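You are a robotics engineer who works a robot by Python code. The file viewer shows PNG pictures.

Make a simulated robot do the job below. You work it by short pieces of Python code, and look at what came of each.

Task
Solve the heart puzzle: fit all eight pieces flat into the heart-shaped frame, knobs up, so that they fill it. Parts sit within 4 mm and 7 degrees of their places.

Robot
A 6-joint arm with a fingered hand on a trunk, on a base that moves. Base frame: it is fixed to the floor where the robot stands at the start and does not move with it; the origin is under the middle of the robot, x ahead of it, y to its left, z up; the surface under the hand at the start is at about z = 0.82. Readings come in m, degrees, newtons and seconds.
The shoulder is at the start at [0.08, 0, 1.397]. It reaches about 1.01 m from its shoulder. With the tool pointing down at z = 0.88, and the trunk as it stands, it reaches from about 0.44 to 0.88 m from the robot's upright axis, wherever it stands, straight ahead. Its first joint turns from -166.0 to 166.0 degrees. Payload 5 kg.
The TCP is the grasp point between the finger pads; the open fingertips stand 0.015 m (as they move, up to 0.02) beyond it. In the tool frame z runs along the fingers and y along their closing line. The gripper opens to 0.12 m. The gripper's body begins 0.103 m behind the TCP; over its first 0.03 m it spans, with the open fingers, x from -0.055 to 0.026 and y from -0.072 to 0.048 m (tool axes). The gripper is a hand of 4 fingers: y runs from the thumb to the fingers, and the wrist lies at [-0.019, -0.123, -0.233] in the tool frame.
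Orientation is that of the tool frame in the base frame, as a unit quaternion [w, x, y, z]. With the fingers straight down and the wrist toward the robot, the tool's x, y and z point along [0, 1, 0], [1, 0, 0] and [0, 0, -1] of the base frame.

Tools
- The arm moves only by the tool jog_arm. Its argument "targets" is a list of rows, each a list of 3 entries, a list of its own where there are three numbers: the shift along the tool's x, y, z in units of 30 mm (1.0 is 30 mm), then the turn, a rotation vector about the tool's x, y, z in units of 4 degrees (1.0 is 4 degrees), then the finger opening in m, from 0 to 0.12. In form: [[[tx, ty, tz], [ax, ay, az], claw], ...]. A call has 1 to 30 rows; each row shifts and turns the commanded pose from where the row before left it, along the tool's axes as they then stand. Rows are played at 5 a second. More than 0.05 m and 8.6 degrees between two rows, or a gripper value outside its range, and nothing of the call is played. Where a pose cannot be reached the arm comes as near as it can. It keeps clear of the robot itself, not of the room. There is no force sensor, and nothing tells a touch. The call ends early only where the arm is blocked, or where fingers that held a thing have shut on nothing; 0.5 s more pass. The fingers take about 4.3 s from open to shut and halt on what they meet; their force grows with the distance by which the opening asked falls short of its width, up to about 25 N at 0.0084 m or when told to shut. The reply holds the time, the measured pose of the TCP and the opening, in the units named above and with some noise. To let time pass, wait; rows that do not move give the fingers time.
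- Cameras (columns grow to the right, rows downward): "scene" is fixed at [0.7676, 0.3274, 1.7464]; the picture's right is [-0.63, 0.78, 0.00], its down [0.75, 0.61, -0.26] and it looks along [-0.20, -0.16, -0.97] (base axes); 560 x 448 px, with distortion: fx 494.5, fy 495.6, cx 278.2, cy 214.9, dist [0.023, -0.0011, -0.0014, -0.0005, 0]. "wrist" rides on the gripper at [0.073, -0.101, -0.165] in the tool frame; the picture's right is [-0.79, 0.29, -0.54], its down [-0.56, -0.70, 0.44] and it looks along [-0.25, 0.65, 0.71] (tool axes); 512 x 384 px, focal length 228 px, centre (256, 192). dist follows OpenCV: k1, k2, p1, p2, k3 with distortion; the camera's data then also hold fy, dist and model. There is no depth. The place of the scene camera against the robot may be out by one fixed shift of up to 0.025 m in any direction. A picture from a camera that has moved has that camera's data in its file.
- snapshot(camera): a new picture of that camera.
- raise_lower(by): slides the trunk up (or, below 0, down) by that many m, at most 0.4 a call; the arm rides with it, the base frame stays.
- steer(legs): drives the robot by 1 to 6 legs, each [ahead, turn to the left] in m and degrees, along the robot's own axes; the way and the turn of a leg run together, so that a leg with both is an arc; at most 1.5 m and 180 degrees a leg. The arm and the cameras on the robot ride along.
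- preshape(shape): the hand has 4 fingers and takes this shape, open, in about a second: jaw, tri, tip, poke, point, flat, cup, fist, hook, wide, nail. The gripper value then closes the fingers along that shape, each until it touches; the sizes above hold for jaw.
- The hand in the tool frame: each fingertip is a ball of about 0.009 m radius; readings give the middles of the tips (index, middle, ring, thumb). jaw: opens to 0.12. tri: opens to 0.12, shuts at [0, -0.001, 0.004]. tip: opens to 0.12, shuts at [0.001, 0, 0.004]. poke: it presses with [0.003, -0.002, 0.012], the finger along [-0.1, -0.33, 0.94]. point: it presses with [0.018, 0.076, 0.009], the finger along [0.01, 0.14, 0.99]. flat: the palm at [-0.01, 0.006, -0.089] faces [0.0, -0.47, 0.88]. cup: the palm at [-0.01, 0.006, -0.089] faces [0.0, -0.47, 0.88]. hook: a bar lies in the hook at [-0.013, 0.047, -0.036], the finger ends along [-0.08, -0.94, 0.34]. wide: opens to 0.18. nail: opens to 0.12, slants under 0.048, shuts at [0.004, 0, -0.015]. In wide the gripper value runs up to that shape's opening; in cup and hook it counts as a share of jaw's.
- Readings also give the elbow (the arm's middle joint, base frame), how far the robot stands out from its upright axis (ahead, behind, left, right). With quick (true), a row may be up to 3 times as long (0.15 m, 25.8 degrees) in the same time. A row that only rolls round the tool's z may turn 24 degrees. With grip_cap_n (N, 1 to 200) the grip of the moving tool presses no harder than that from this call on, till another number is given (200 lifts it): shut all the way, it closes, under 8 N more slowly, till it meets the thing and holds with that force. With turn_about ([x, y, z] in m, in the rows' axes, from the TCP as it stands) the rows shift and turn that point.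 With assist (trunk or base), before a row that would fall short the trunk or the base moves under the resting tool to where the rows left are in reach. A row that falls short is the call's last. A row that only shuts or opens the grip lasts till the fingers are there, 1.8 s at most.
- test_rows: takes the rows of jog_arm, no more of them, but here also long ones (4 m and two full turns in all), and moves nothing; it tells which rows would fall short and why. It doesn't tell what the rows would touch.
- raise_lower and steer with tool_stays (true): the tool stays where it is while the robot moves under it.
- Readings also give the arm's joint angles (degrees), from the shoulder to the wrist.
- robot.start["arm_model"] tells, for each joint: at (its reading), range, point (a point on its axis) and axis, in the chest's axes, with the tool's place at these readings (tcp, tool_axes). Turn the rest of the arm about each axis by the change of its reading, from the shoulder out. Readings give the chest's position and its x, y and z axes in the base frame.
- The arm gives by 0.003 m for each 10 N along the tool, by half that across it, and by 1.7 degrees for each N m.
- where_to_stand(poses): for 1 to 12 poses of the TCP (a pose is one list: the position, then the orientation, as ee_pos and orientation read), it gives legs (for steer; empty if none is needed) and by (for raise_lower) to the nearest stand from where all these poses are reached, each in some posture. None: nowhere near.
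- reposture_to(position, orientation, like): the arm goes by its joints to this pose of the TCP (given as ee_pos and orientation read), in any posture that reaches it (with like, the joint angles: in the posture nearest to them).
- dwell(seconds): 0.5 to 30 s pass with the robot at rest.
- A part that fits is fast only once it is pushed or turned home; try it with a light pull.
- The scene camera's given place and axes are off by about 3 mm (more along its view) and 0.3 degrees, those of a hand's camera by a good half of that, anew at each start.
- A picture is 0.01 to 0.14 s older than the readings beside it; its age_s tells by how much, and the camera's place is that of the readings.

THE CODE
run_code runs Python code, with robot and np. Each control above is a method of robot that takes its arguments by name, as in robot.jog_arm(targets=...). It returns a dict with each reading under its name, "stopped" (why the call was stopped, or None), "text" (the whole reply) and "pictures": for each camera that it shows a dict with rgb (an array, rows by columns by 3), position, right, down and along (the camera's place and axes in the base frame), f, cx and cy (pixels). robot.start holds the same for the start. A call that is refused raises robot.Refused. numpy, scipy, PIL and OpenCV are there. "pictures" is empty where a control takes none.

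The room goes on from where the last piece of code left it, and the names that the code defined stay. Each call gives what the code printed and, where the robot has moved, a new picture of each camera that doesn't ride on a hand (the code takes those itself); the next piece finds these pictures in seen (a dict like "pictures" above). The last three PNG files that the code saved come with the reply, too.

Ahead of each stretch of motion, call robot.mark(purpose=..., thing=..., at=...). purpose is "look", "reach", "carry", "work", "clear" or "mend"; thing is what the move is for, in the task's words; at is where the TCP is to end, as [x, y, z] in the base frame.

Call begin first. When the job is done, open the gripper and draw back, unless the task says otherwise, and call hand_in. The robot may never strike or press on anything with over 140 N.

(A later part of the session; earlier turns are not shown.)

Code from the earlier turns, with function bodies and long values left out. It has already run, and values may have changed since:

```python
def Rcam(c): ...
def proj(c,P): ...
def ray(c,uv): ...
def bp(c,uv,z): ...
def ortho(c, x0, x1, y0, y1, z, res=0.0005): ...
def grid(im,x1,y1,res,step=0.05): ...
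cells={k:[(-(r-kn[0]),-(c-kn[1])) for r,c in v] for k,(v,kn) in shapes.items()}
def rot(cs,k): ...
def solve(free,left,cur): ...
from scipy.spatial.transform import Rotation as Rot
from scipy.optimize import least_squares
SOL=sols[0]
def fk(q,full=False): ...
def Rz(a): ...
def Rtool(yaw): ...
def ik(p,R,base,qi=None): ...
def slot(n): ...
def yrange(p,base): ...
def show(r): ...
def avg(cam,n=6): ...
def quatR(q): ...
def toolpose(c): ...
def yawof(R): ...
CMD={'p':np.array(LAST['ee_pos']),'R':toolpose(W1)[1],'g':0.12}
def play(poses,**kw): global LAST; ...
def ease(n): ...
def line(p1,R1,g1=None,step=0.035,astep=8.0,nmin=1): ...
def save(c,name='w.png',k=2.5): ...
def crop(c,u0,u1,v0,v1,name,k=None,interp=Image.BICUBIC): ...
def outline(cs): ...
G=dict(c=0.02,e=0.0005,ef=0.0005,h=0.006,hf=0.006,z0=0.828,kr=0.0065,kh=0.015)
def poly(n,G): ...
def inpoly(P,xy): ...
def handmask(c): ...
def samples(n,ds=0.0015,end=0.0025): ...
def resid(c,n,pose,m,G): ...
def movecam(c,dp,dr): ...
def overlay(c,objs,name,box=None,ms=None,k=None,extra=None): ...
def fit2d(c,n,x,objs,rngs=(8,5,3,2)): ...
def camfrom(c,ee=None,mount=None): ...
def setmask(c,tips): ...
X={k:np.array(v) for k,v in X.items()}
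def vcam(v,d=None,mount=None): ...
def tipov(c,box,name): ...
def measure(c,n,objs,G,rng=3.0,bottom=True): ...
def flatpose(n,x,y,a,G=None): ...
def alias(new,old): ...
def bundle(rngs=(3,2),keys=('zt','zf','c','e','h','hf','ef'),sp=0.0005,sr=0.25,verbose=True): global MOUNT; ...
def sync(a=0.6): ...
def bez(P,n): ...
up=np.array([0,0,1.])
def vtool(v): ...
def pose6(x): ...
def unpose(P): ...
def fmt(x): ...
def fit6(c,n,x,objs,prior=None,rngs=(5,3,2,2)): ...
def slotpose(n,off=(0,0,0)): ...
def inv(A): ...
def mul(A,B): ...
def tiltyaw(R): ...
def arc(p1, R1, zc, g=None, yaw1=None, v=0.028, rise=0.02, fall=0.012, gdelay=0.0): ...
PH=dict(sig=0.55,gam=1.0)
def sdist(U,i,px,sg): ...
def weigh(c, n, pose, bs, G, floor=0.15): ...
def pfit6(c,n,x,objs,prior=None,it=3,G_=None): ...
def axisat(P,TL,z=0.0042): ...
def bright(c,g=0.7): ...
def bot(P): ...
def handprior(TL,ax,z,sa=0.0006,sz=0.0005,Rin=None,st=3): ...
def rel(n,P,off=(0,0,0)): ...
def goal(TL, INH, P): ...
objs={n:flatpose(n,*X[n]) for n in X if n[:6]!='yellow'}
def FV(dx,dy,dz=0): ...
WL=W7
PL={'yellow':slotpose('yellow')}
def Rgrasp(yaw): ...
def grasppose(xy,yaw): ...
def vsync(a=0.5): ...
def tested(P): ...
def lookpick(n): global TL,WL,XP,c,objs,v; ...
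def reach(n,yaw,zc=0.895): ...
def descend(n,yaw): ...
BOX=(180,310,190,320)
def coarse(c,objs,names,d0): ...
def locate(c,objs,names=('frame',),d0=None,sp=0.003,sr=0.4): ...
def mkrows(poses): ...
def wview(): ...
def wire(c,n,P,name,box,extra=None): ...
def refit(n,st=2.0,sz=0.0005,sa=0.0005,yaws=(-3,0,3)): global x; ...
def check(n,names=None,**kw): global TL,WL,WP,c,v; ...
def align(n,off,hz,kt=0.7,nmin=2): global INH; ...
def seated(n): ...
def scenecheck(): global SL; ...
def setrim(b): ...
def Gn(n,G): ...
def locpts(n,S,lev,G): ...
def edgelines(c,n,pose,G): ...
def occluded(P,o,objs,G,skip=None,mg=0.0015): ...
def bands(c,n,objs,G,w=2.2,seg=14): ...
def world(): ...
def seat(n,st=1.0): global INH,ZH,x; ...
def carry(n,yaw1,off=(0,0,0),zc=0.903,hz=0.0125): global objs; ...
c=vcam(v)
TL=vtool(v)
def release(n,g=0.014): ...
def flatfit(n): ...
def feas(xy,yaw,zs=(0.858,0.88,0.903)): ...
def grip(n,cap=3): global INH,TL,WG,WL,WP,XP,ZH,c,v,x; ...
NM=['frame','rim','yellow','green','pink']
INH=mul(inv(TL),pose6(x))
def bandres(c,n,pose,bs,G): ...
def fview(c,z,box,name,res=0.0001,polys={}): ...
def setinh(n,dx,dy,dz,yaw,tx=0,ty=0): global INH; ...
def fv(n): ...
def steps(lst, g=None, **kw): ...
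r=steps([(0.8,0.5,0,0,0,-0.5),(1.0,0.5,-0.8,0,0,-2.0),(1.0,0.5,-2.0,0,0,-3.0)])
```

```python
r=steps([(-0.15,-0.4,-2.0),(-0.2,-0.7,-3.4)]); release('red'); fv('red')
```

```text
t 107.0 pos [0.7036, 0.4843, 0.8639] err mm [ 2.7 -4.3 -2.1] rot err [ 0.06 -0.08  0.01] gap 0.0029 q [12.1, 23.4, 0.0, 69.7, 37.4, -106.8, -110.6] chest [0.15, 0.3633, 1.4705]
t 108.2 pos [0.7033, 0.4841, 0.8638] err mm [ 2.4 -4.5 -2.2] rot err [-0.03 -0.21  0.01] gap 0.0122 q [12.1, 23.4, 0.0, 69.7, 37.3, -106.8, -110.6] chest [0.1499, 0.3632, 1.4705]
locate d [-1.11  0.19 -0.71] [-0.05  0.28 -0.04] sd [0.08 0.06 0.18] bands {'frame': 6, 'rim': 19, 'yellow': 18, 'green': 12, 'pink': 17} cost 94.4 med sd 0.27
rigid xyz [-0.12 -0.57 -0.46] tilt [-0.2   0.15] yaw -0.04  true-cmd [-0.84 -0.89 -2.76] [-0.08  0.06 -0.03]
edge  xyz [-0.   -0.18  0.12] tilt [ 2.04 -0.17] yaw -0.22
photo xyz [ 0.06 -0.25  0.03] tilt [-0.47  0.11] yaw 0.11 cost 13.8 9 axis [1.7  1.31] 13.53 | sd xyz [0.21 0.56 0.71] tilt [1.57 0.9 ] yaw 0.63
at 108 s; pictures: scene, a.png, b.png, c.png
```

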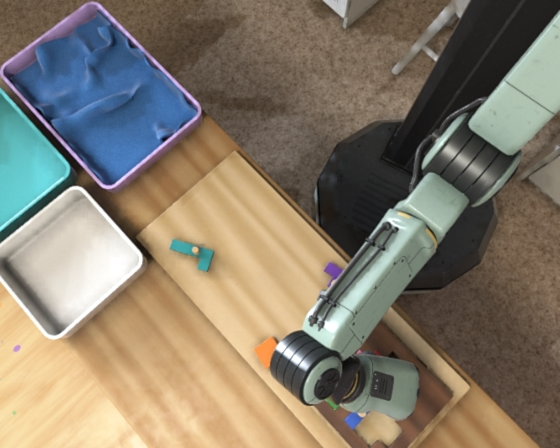

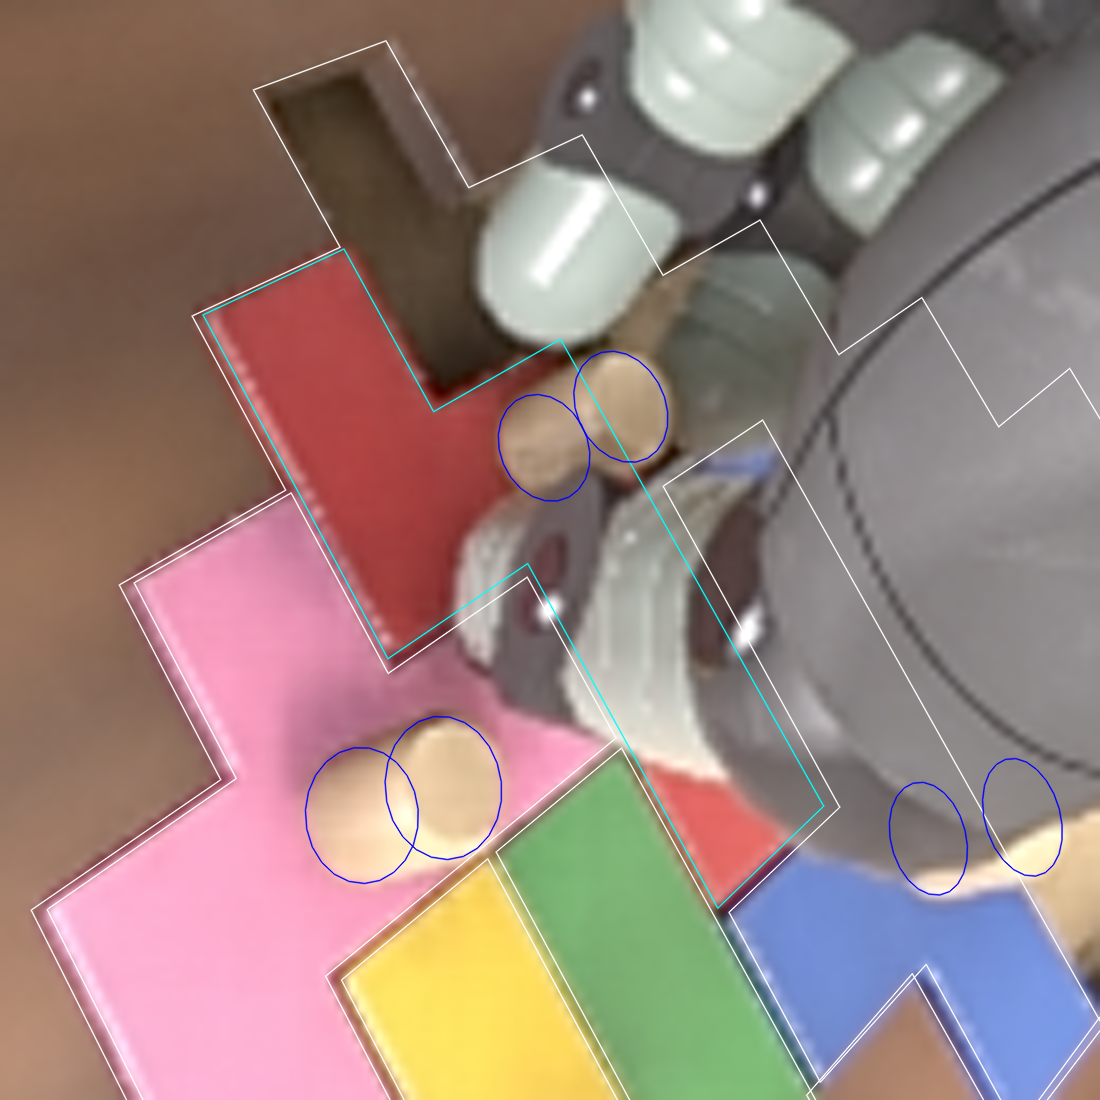

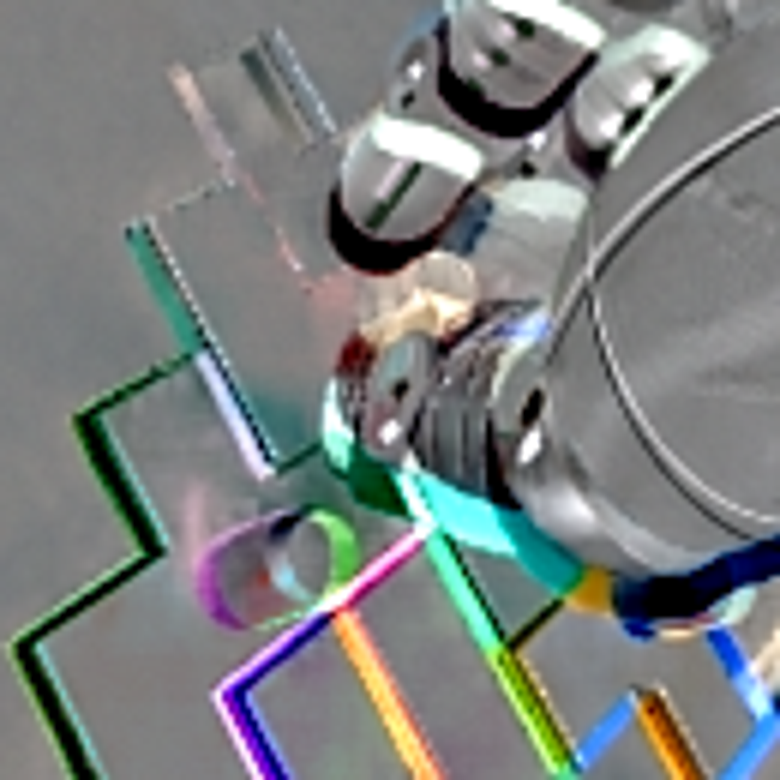

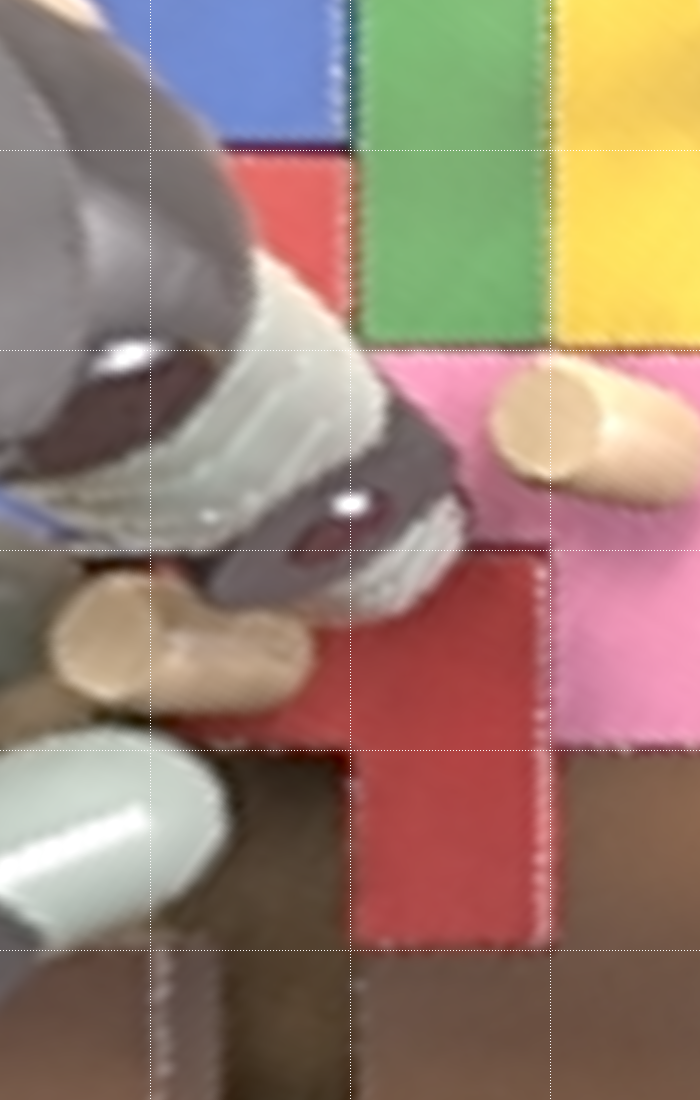

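```python
PL['red']=slotpose('red',(0,-0.0002,0)); AXH=np.array([0.0011,0.0009])
def reach(n,yaw,zc=0.897):
    vsync(0.3); pg,Rg=grasppose(X[n],yaw)
    P=arc(pg+up*0.023,Rg,zc,g=0.024,yaw1=yaw,fall=0.003,gdelay=0.02); t=tested(P)
    assert t['text'].startswith('every')
    robot.mark(purpose='reach',thing=n+' piece',at=pg.tolist())
    play(P); lookpick(n)
reach('teal',15); scenecheck()
```

```text
test: every row is in reach
fingertips at the last pose, as now bent (base frame): [[0.741, 0.122, 0.876], [0.747, 0.099, 0.876], [0.727, 0.073, 0.951], [0.713, 0.102, 0.876]]
t 112.6 pos [0.7283, 0.1061, 0.8793] err mm [-1.2 -1.  -2. ] rot err [ 0.16  0.16 -0.04] gap 0.0226 q [52.0, 16.9, 0.0, 81.8, 33.3, -76.3, -57.4] chest [0.1499, 0.3631, 1.4705]
locate d [0.51 0.74 1.67] [-0.03  0.02  0.25] sd [0.84 0.61 0.99] bands {'purple': 0, 'orange': 10, 'frame': 0, 'rim': 8} cost 18.9 med sd 0.2
teal seen at [ 0.7293  0.1096 21.3031] model [ 0.7303  0.1085 22.8342] 51 0.11 true-cmd [-0.57 -0.47 -0.26]
knob axis in tool [2.71 0.96] 35.71
at 113 s; pictures: scene, w.png, a.png, s.png
```

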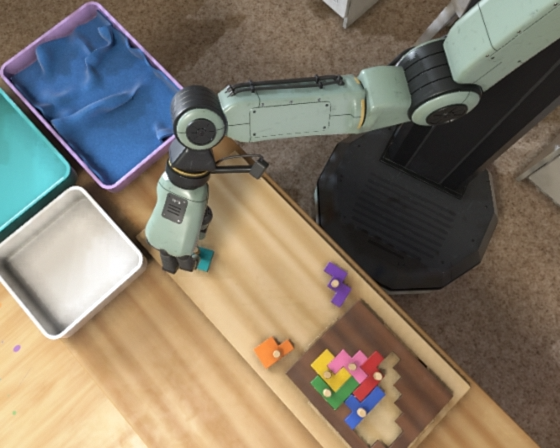

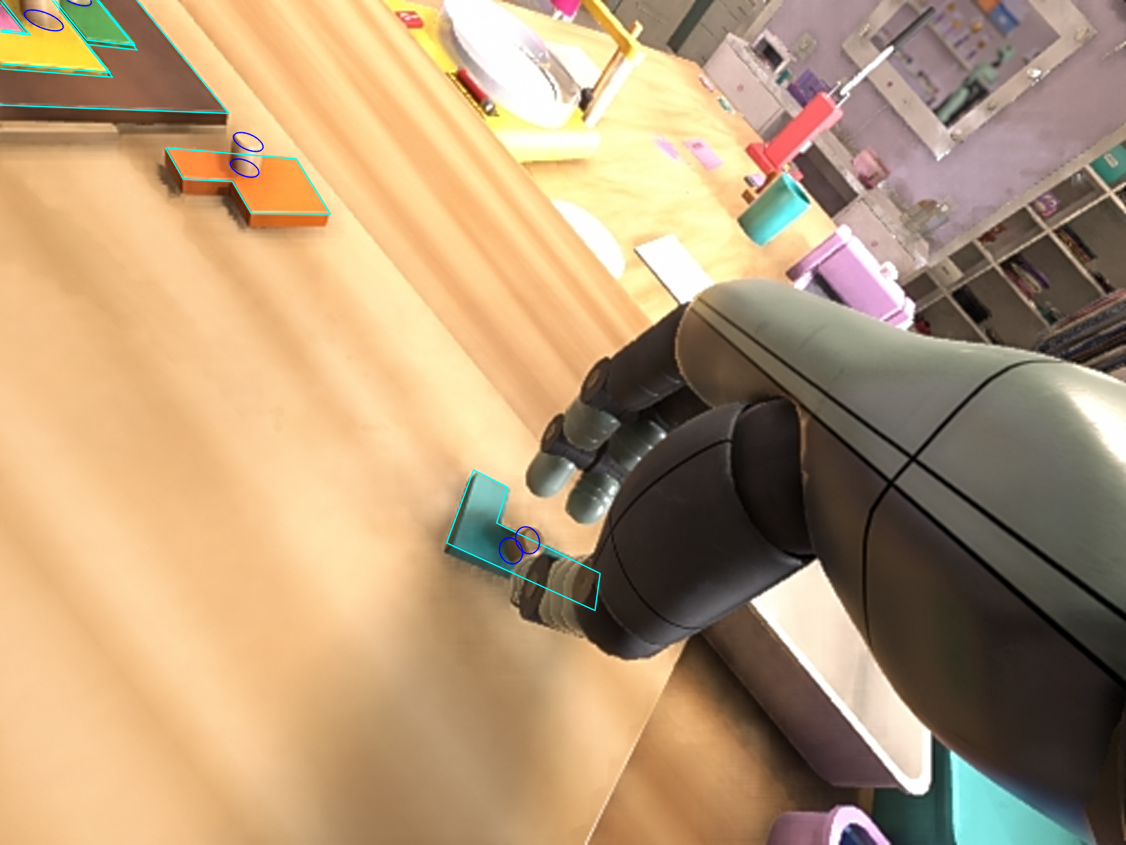

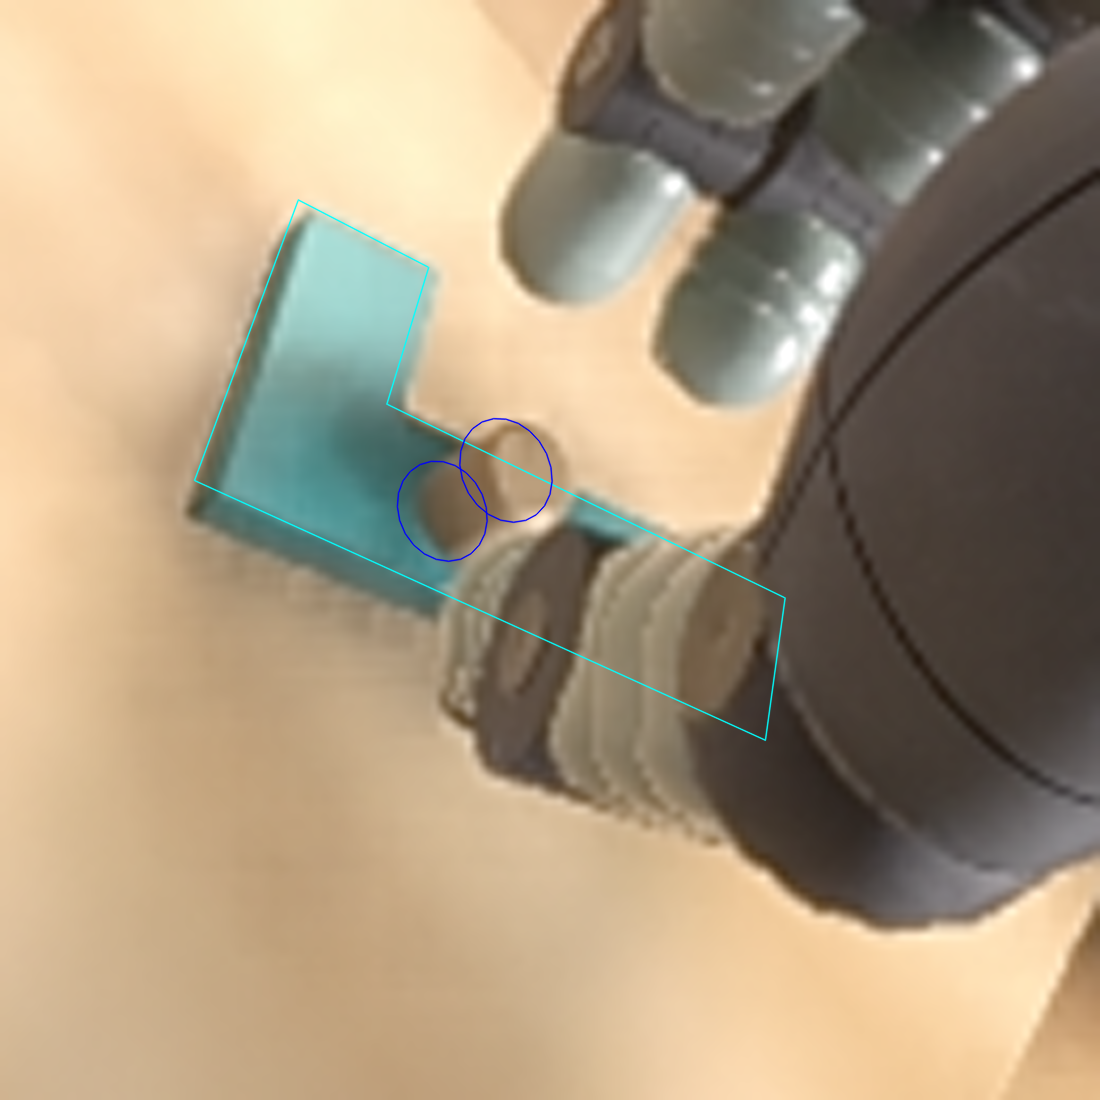

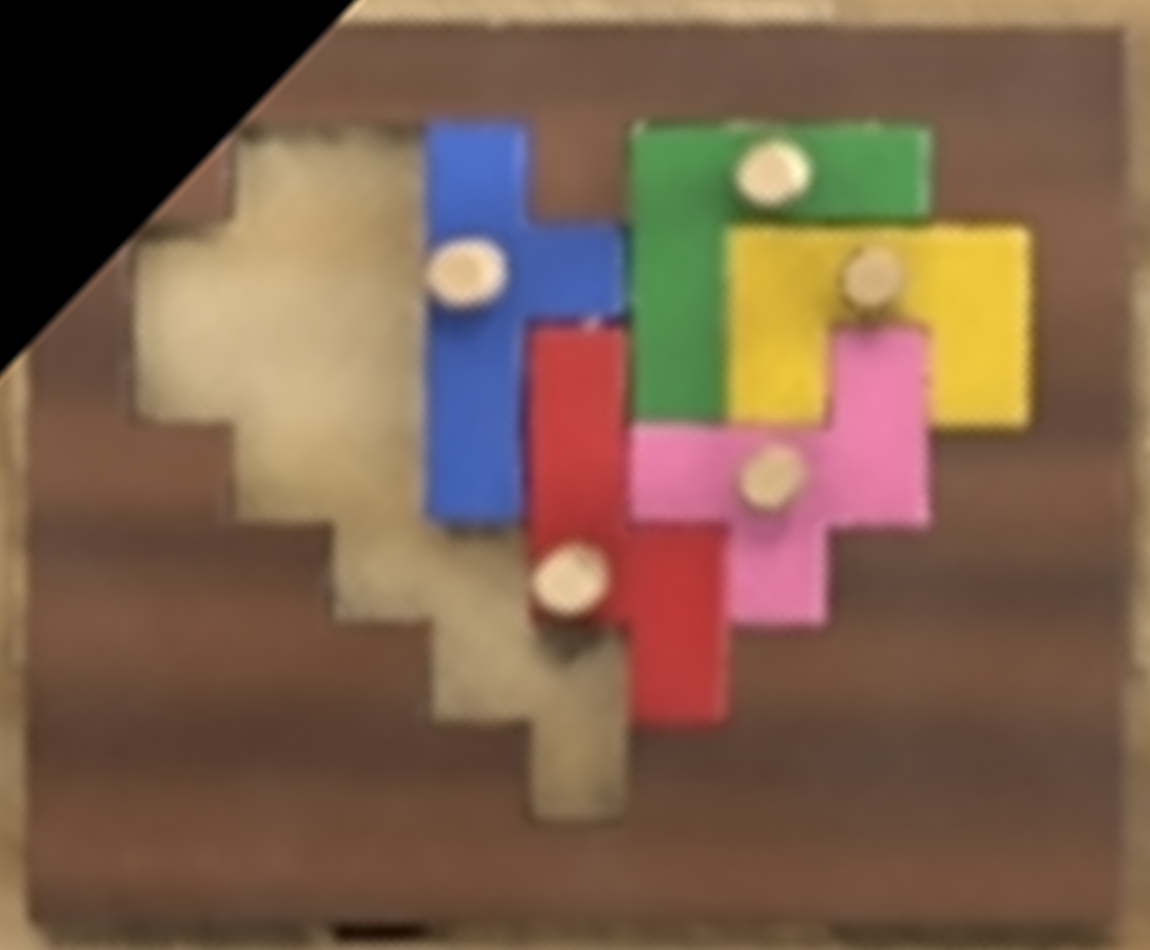

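```python
def fit2d(c,n,x,objs,rngs=None):
    x0=unpose(flatpose(n,*x)); pr=lambda x:np.r_[(x[2]-x0[2])/0.00005,x[3:5]/0.0005,(x[5]-np.radians(X[n][2]))/0.01]
    best=max((fit6(c,n,x0+[dx,dy,0,0,0,0],objs,pr,rngs=(2,1.5,1.5)) for dx in(-0.0015,0,0.0015) for dy in(-0.0015,0,0.0015)),key=lambda t:t[2])
    xp=pfit6(c,n,best[0],objs,pr)[0]; return np.array([xp[0],xp[1],np.degrees(xp[5])]),best[1],best[2]/len(best[1])
lookpick('teal')
assert np.linalg.norm(XP[:2]-X['teal'][:2])<0.002
descend('teal',15); grip('teal')
```

```text
locate d [0.52 0.74 1.67] [-0.03  0.02  0.25] sd [0.84 0.61 0.99] bands {'purple': 0, 'orange': 10, 'frame': 0, 'rim': 8} cost 18.9 med sd 0.2
teal seen at [ 0.7296  0.1097 22.6965] model [ 0.7303  0.1085 22.8342] 69 0.74 true-cmd [-0.56 -0.47 -0.25]
knob axis in tool [2.76 1.28] 35.73
t 113.8 pos [0.7294, 0.1085, 0.8576] err mm [ 0.  -0.3 -1. ] rot err [0.09 0.07 0.05] gap 0.0195 q [51.9, 16.7, 0.0, 78.4, 33.8, -73.2, -59.4] chest [0.1499, 0.3631, 1.4705]
locate d [-0.71  0.2   1.44] [-0.01  0.09  0.15] sd [0.91 0.67 0.97] bands {'purple': 0, 'orange': 10, 'frame': 0, 'rim': 7} cost 19.9 med sd 0.23
teal seen at [ 0.7294  0.1101 22.7813] model [ 0.7303  0.1085 22.8342] 49 0.67 true-cmd [-0.6  -0.32  0.58]
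knob axis in tool [1.36 0.78] 13.81
locate d [-0.49  1.04  0.72] [-0.    0.03  0.04] sd [0.55 0.19 0.77] bands {'purple': 0, 'teal': 3, 'orange': 10, 'frame': 0, 'rim': 7} cost 23.9 med sd 0.23
before closing [1.54 0.45] 13.07
t 115.2 pos [0.7295, 0.1083, 0.8577] err mm [ 0.1 -0.5 -0.9] rot err [0.09 0.07 0.05] gap 0.0019 q [51.9, 16.7, 0.0, 78.4, 33.8, -73.1, -59.4] chest [0.1498, 0.3631, 1.4705]
[[0.0111, 0.007, 0.0043], [-0.0107, 0.0099, 0.0049], [-0.0336, -0.008, -0.0709], [0.0003, -0.0138, 0.0027]]
locate d [-0.6   0.21  1.42] [-0.02  0.09  0.17] sd [0.91 0.68 0.97] bands {'purple': 0, 'orange': 10, 'frame': 0, 'rim': 7} cost 20.3 med sd 0.23
edge fit xyz [-0.17 -0.26 -0.19] tilt [-0.01  0.02] yaw 0.42
moved by xyz [ 0.37 -0.16 -0.06] tilt [-0.01  0.05] yaw 1.92 cost 7.8 4 axis [1.53 0.62] 13.21 | sd xyz [0.51 0.32 0.57] tilt [0.95 0.93] yaw 1.35
at 115 s; pictures: scene, w.png, a.png, b.png
```

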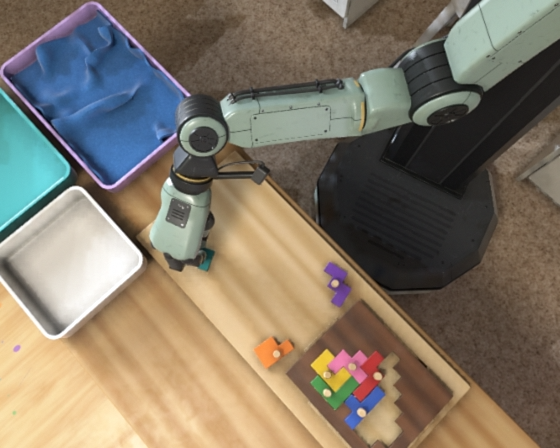

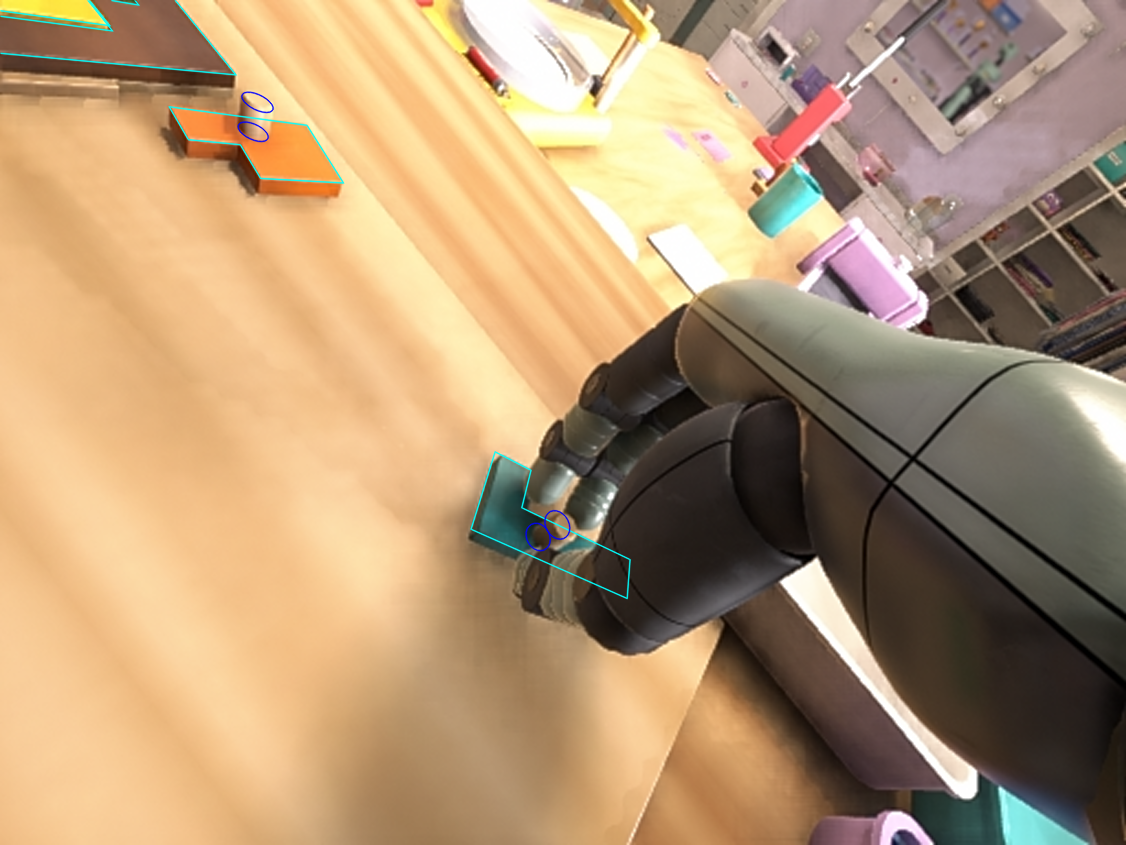

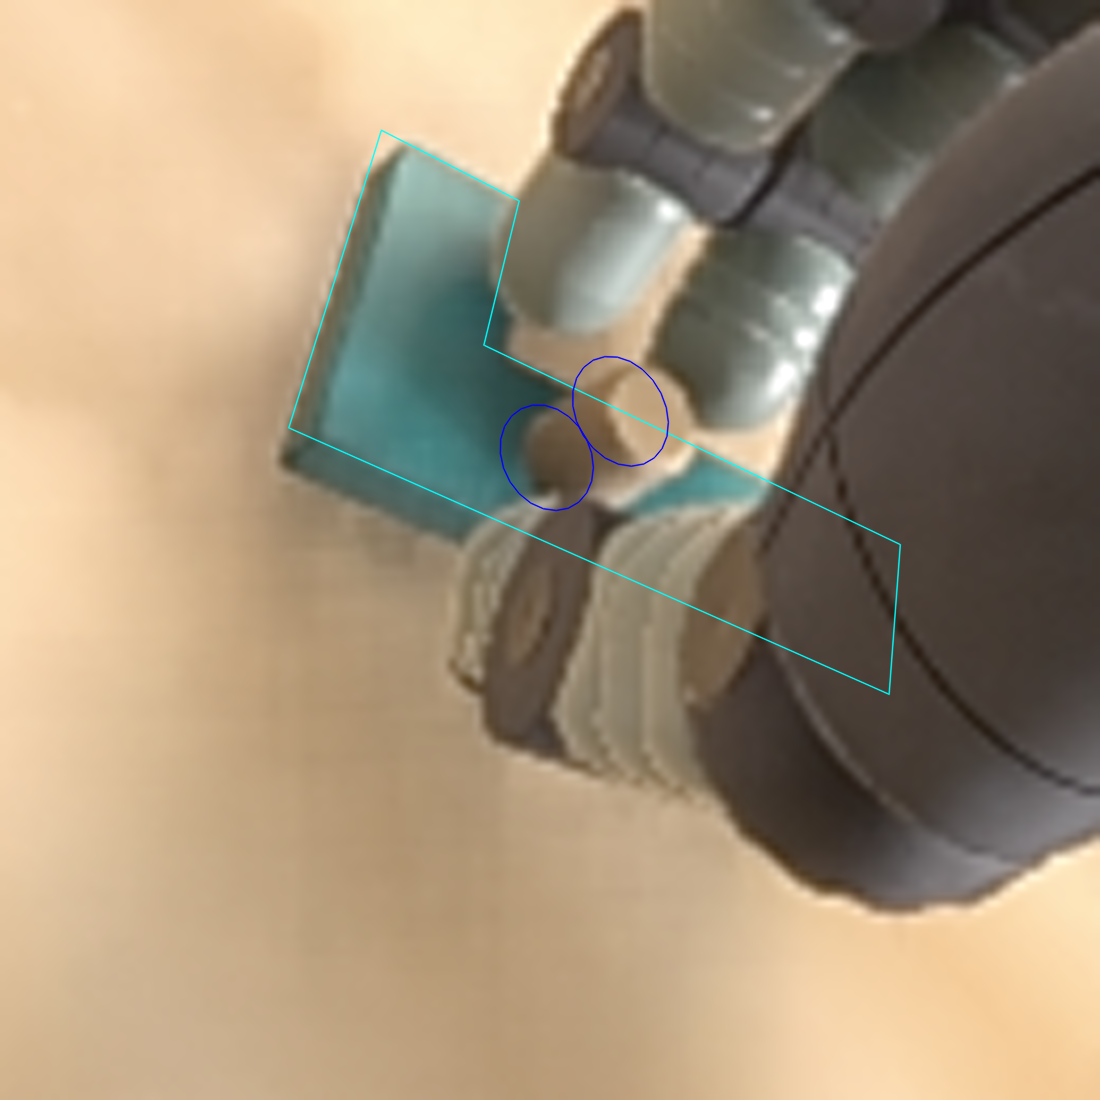

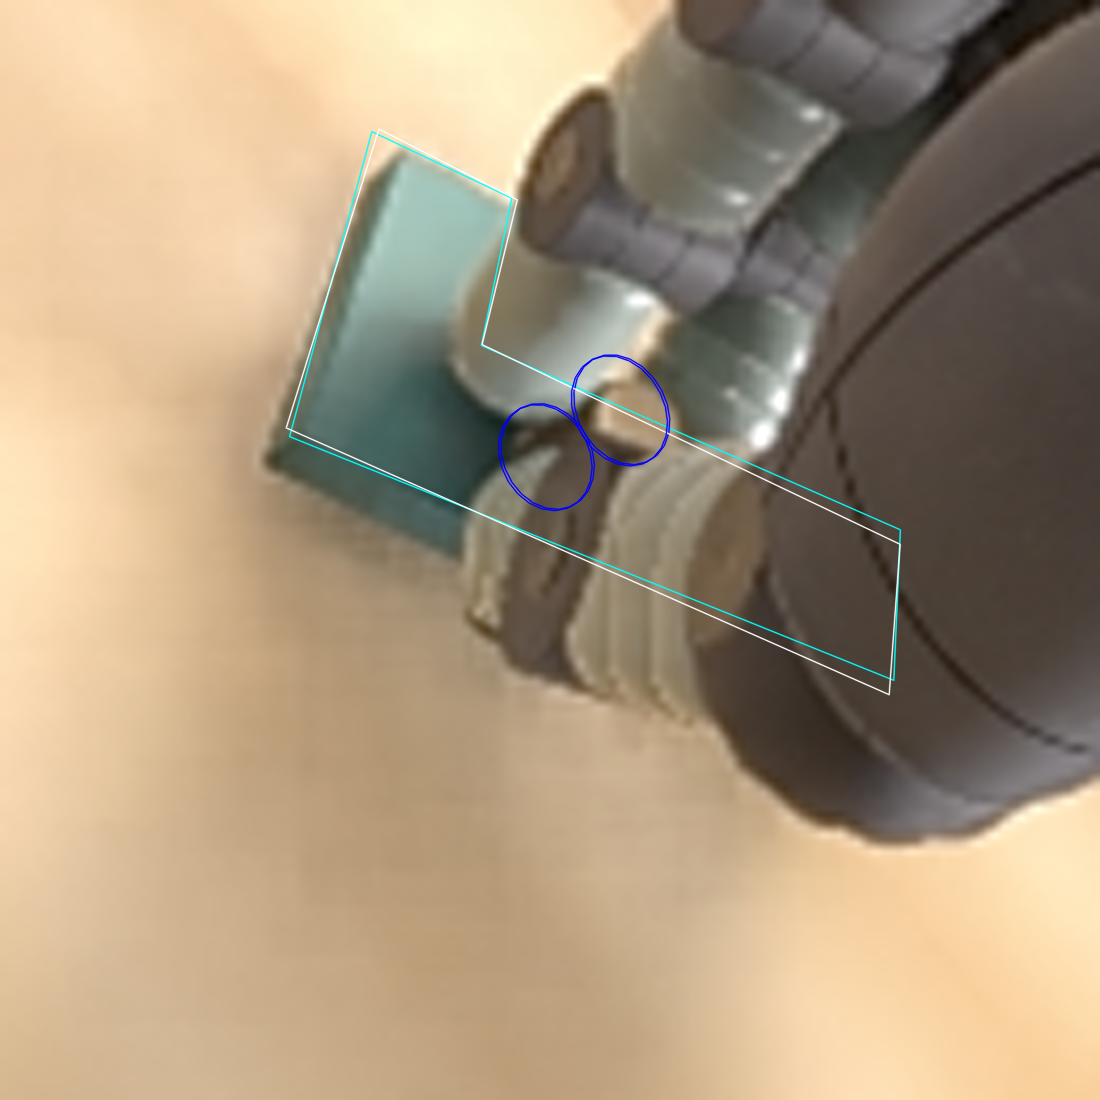

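```python
def px(P): return np.array(P,float)/(1100/130)+[180-.5,190-.5]
print(poly('teal',G)*1e3)
e=G['e']; h=G['h']
L=np.array([[.03-e,.03-e,0],[-.01+e,.03-e,0],[.03-e,.03-e,-h],[-.01+e,.03-e,-h]])
def cornerfit(c,L,pix,x0,pr):
    return least_squares(lambda x:np.r_[(proj(c,L@pose6(x)[1].T+x[:3])-pix).ravel()/0.4,pr(x)],x0,x_scale=[1e-3]*3+[0.02]*3)
# open-hand picture: place the camera with teal at its known pose
oo=world(); v0=locate(WP,oo,['orange','rim','yellow']); c0=vcam(v0); x0=unpose(oo['teal'])
fl=lambda x:np.r_[(x[2]-x0[2])/0.00005,x[3:5]/0.0005]
xx=cornerfit(c0,L,px([[407,143],[315,440],[372,172],[279,466]]),x0,fl).x; xx,bs,sd,cost=pfit6(c0,'teal',xx,oo,fl); print('open',fmt(xx-x0),cost,axisat(pose6(xx),vtool(v0)))
v=locate(WL,objs,['orange','rim','yellow']); c=vcam(v); TL=vtool(v)
xx=cornerfit(c,L,px([[405,152],[291,430],[372,175],[264,463]]),x0,fl).x; print(fmt(xx-x0))
x,bs,sd,cost=pfit6(c,'teal',xx,objs,fl); print('closed',fmt(x-x0),cost,axisat(pose6(x),TL),[(b['i'],round(float(b['sd']),2),round(float(b['off']),2)) for b in bs])
INH=mul(inv(TL),pose6(x)); overlay(bright(c),{'teal':pose6(x)},'a.png',BOX,extra={'teal':bot(pose6(x))})
```

```text
[[ -9.42 -49.42]
 [  9.42 -49.42]
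 [  9.42  10.58]
 [ 29.42  10.58]
 [ 29.42  29.42]
 [ -9.42  29.42]]
locate d [-0.7   0.16  1.46] [-0.    0.09  0.16] sd [0.9  0.55 0.92] bands {'orange': 10, 'rim': 7, 'yellow': 4} cost 25.7 med sd 0.23
open xyz [ 0.22 -1.    0.  ] tilt [0. 0.] yaw 0.18 3.584138993790838 (array([-0.00141192,  0.0011658 ,  0.0042    ]), np.float64(0.013839998184440594))
locate d [-0.6   0.09  1.45] [-0.    0.09  0.19] sd [0.89 0.57 0.93] bands {'orange': 10, 'rim': 7, 'yellow': 4} cost 26.3 med sd 0.23
xyz [-2.24 -0.87 -0.  ] tilt [-0.  0.] yaw -3.97
closed xyz [-1.82 -0.94  0.  ] tilt [0. 0.] yaw -3.15 5.5383974566989504 (array([-0.00051069, -0.0009083 ,  0.0042    ]), np.float64(0.013830284317469799)) [(3, 0.28, -0.05), (4, 0.2, 0.02), (4, 0.3, 0.01), (5, 0.39, -0.08)]
at 115 s; pictures: a.png
```

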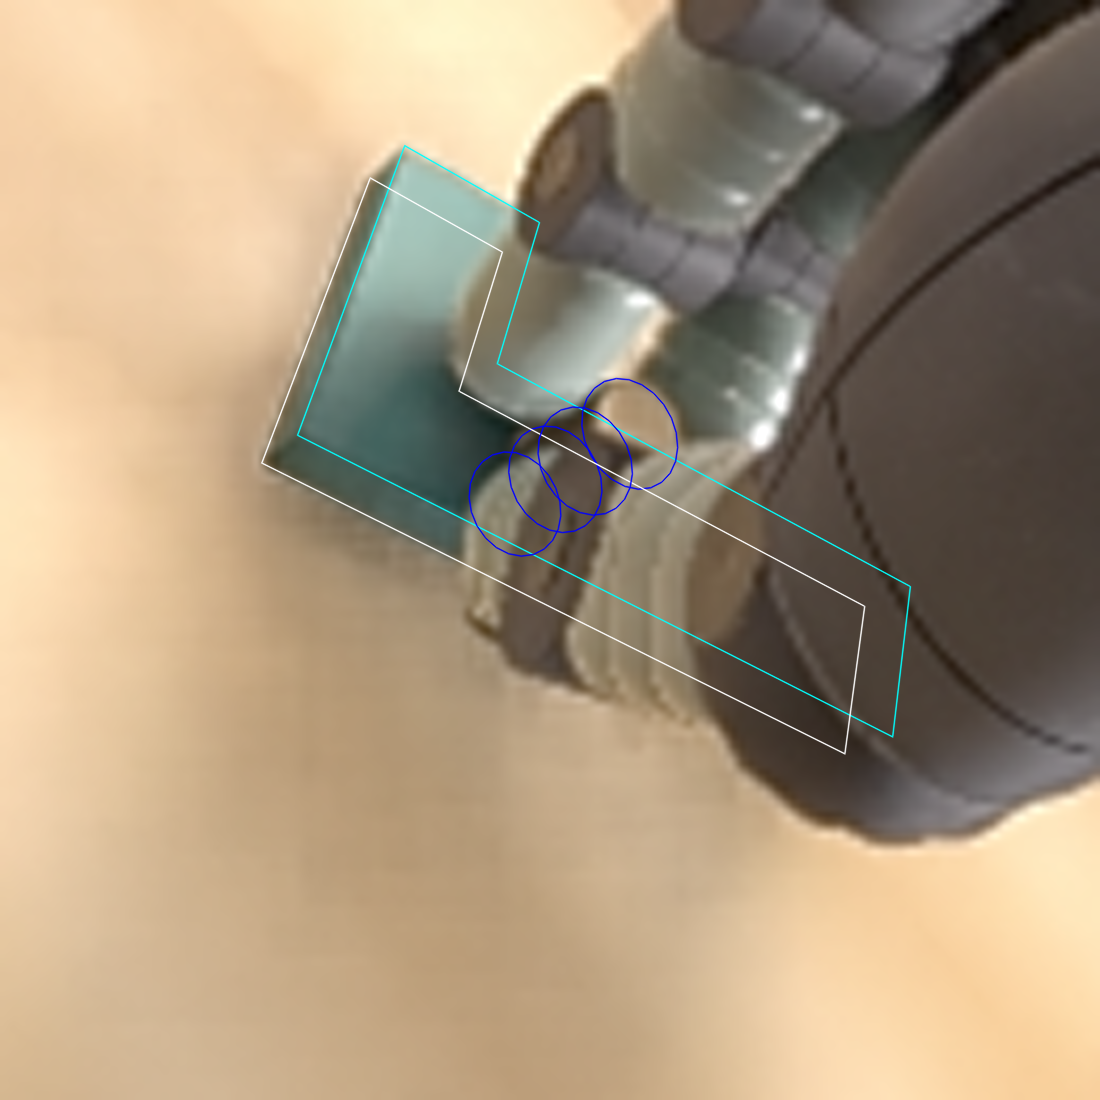

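```python
def carry(n,yaw1,off=(0,0,0),zc=0.905,hz=0.0145,tilt=(0,0)):
    global objs
    vsync(); sp,sR=slotpose(n,off); sR=Rot.from_rotvec(FV(*tilt)*1e3*np.pi/180).as_matrix()@sR
    pt,Rt=mul((sp+up*hz,sR),inv(INH)); print('place yaw',tiltyaw(Rt))
    P=arc(pt,Rt,zc,yaw1=yaw1,rise=0.026,fall=0.016); t=tested(P)
    assert t['text'].startswith('every')
    robot.mark(purpose='carry',thing=n+' piece',at=(pt-up*hz).tolist())
    r=play(P); print(r['fingertips']); objs=world()
    check(n,NM,yaws=(-6,-3,0,3,6)); fv(n)
NM=['frame','rim','yellow','green','pink','red']
carry('teal',78,(-0.0012,0.0018,0),tilt=(0,3))
```

```text
place yaw (array([0.05603523, 0.04384965]), np.float64(78.22344572575874))
test: every row is in reach
fingertips at the last pose, as now bent (base frame): [[0.734, 0.532, 0.873], [0.756, 0.53, 0.871], [0.777, 0.504, 0.945], [0.74, 0.509, 0.873]]
t 119.9 pos [0.744, 0.5233, 0.8762] err mm [ 1.8 -2.5 -1.8] rot err [-0.1  -0.18 -0.29] gap 0.0019 q [10.3, 20.1, 0.0, 76.4, 39.1, -89.1, -74.2] chest [0.1501, 0.3634, 1.4705]
[[0.0111, 0.007, 0.0043], [-0.0107, 0.0099, 0.0049], [-0.0325, -0.0063, -0.0726], [0.0003, -0.0138, 0.0027]]
locate d [-1.67  0.44 -0.46] [ 0.12 -0.09  0.25] sd [0.08 0.06 0.12] bands {'frame': 10, 'rim': 18, 'yellow': 10, 'green': 13, 'pink': 17, 'red': 19} cost 110.8 med sd 0.27
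rigid xyz [-1.85  2.28 12.23] tilt [0.06 2.74] yaw -0.04  true-cmd [-0.65  0.55 -2.27] [ 0.03 -0.27 -0.04]
edge  xyz [-2.16  2.23 12.27] tilt [-1.32  3.51] yaw 0.08
photo xyz [-1.88  2.22 12.18] tilt [0.39 2.66] yaw 0.88 cost 6.2 4 axis [-0.47 -1.03] 13.88 | sd xyz [0.32 0.39 0.46] tilt [0.98 1.53] yaw 0.88
at 120 s; pictures: scene, a.png, b.png, c.png
```

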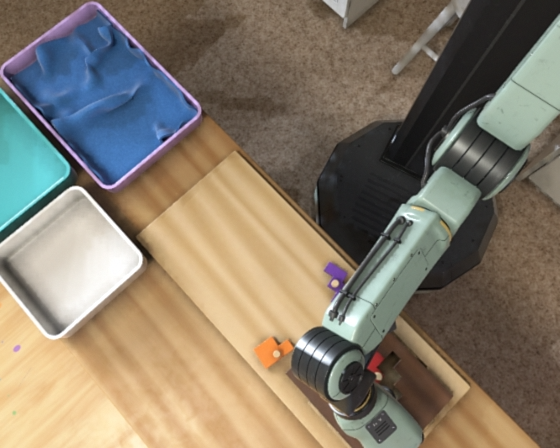

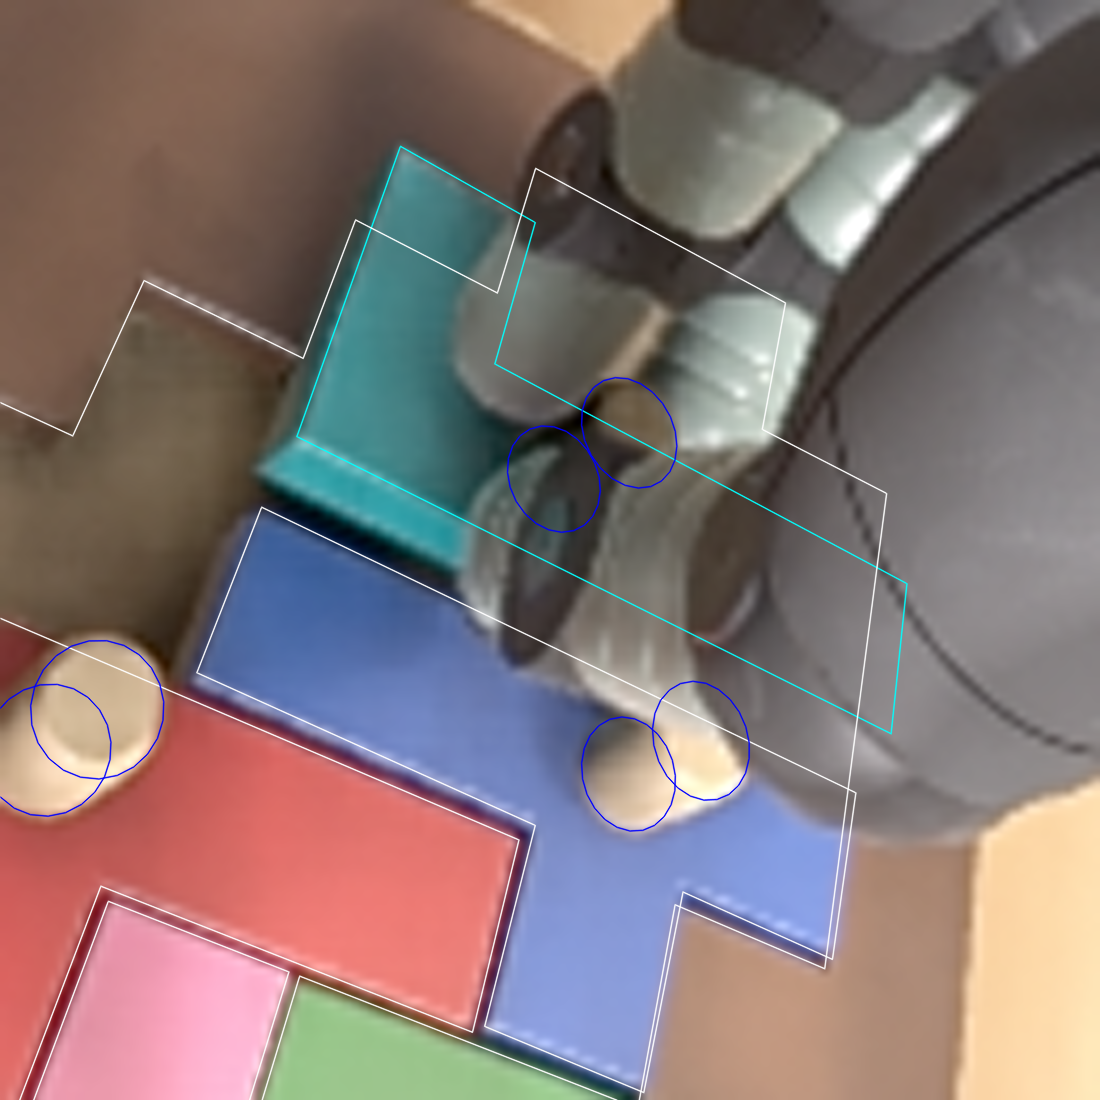

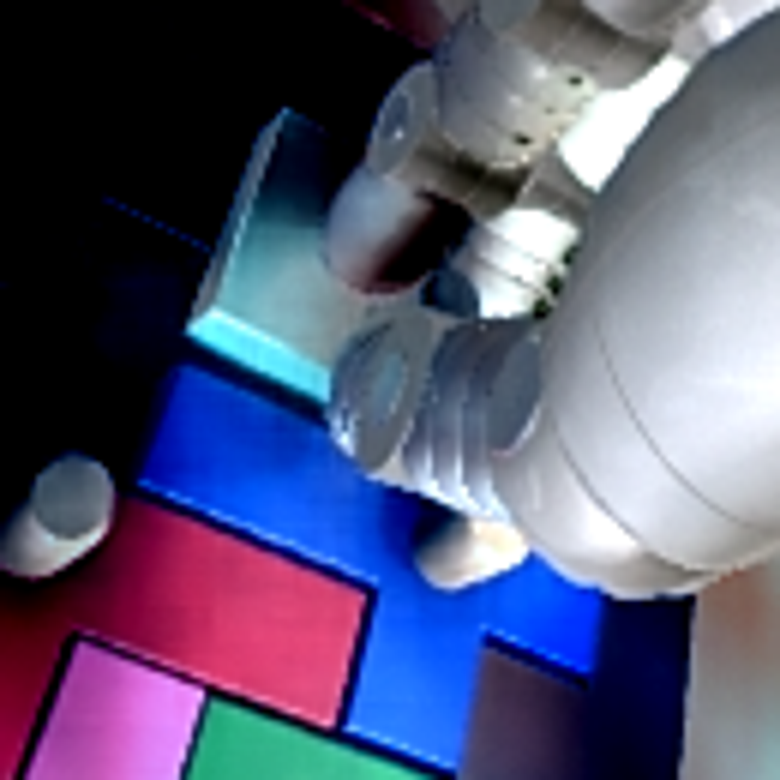

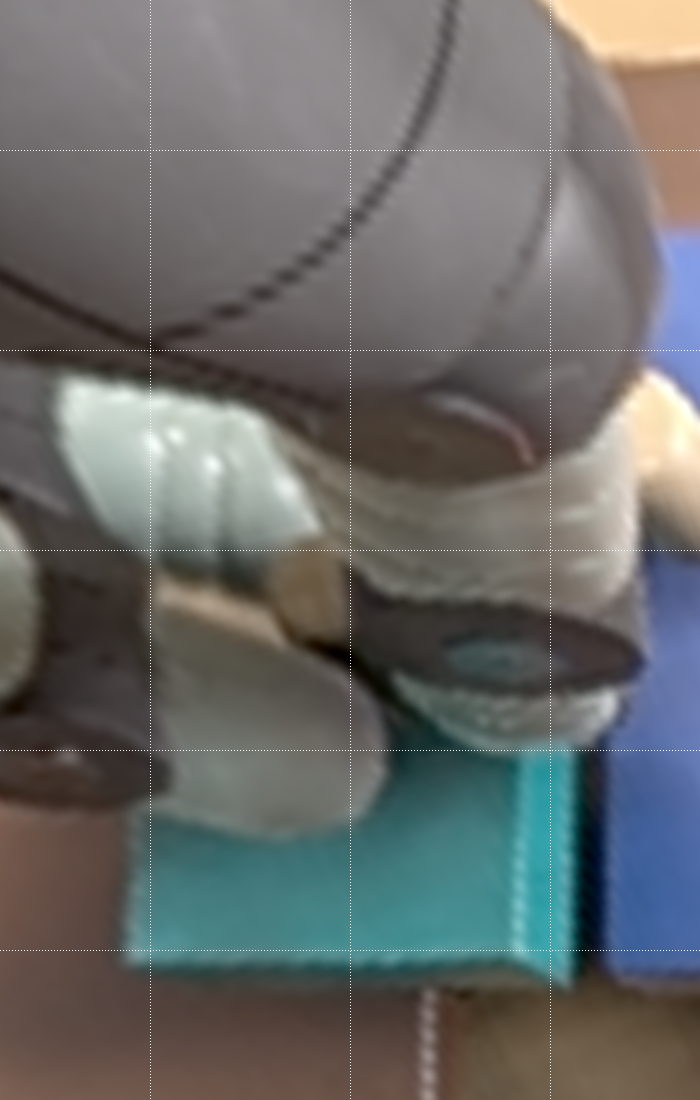

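```python
setinh('teal',-1.9,2.25,12.2,0.45,0,2.7)
r=steps([(0.3,0,-2.5,-0.2),(0.6,-0.3,-5.0,-0.3),(1.6,-1.5,-5.3,-0.4),(2.2,-2.4,-5.3,-0.4)]); print(r['fingertips']); check('teal',NM,st=1.5); fv('teal')
```

```text
t 121.1 pos [0.7452, 0.52, 0.8712] err mm [ 1.1 -3.2 -1.5] rot err [ 0.   -0.3   0.11] gap 0.0019 q [10.6, 20.4, 0.0, 75.0, 39.2, -88.5, -75.1] chest [0.1499, 0.3633, 1.4705]
[[0.0111, 0.007, 0.0043], [-0.0107, 0.0099, 0.0049], [-0.0325, -0.0063, -0.0726], [0.0008, -0.0141, 0.003]]
locate d [-0.87  0.7  -0.76] [ 0.07 -0.01  0.2 ] sd [0.07 0.05 0.11] bands {'frame': 11, 'rim': 18, 'yellow': 9, 'green': 14, 'pink': 17, 'red': 19} cost 111.6 med sd 0.26
rigid xyz [ 0.48 -0.49  6.91] tilt [0.06 2.66] yaw 0.40  true-cmd [-0.52  0.18 -2.26] [ 0.07 -0.32  0.3 ]
edge  xyz [ 0.26 -0.22  7.05] tilt [0.66 3.28] yaw 0.59
photo xyz [ 0.27 -0.37  6.97] tilt [1.06 3.41] yaw 0.65 cost 6.8 4 axis [-0.36 -0.98] 13.82 | sd xyz [0.27 0.38 0.45] tilt [0.98 1.23] yaw 0.91
at 121 s; pictures: scene, a.png, b.png, c.png
```

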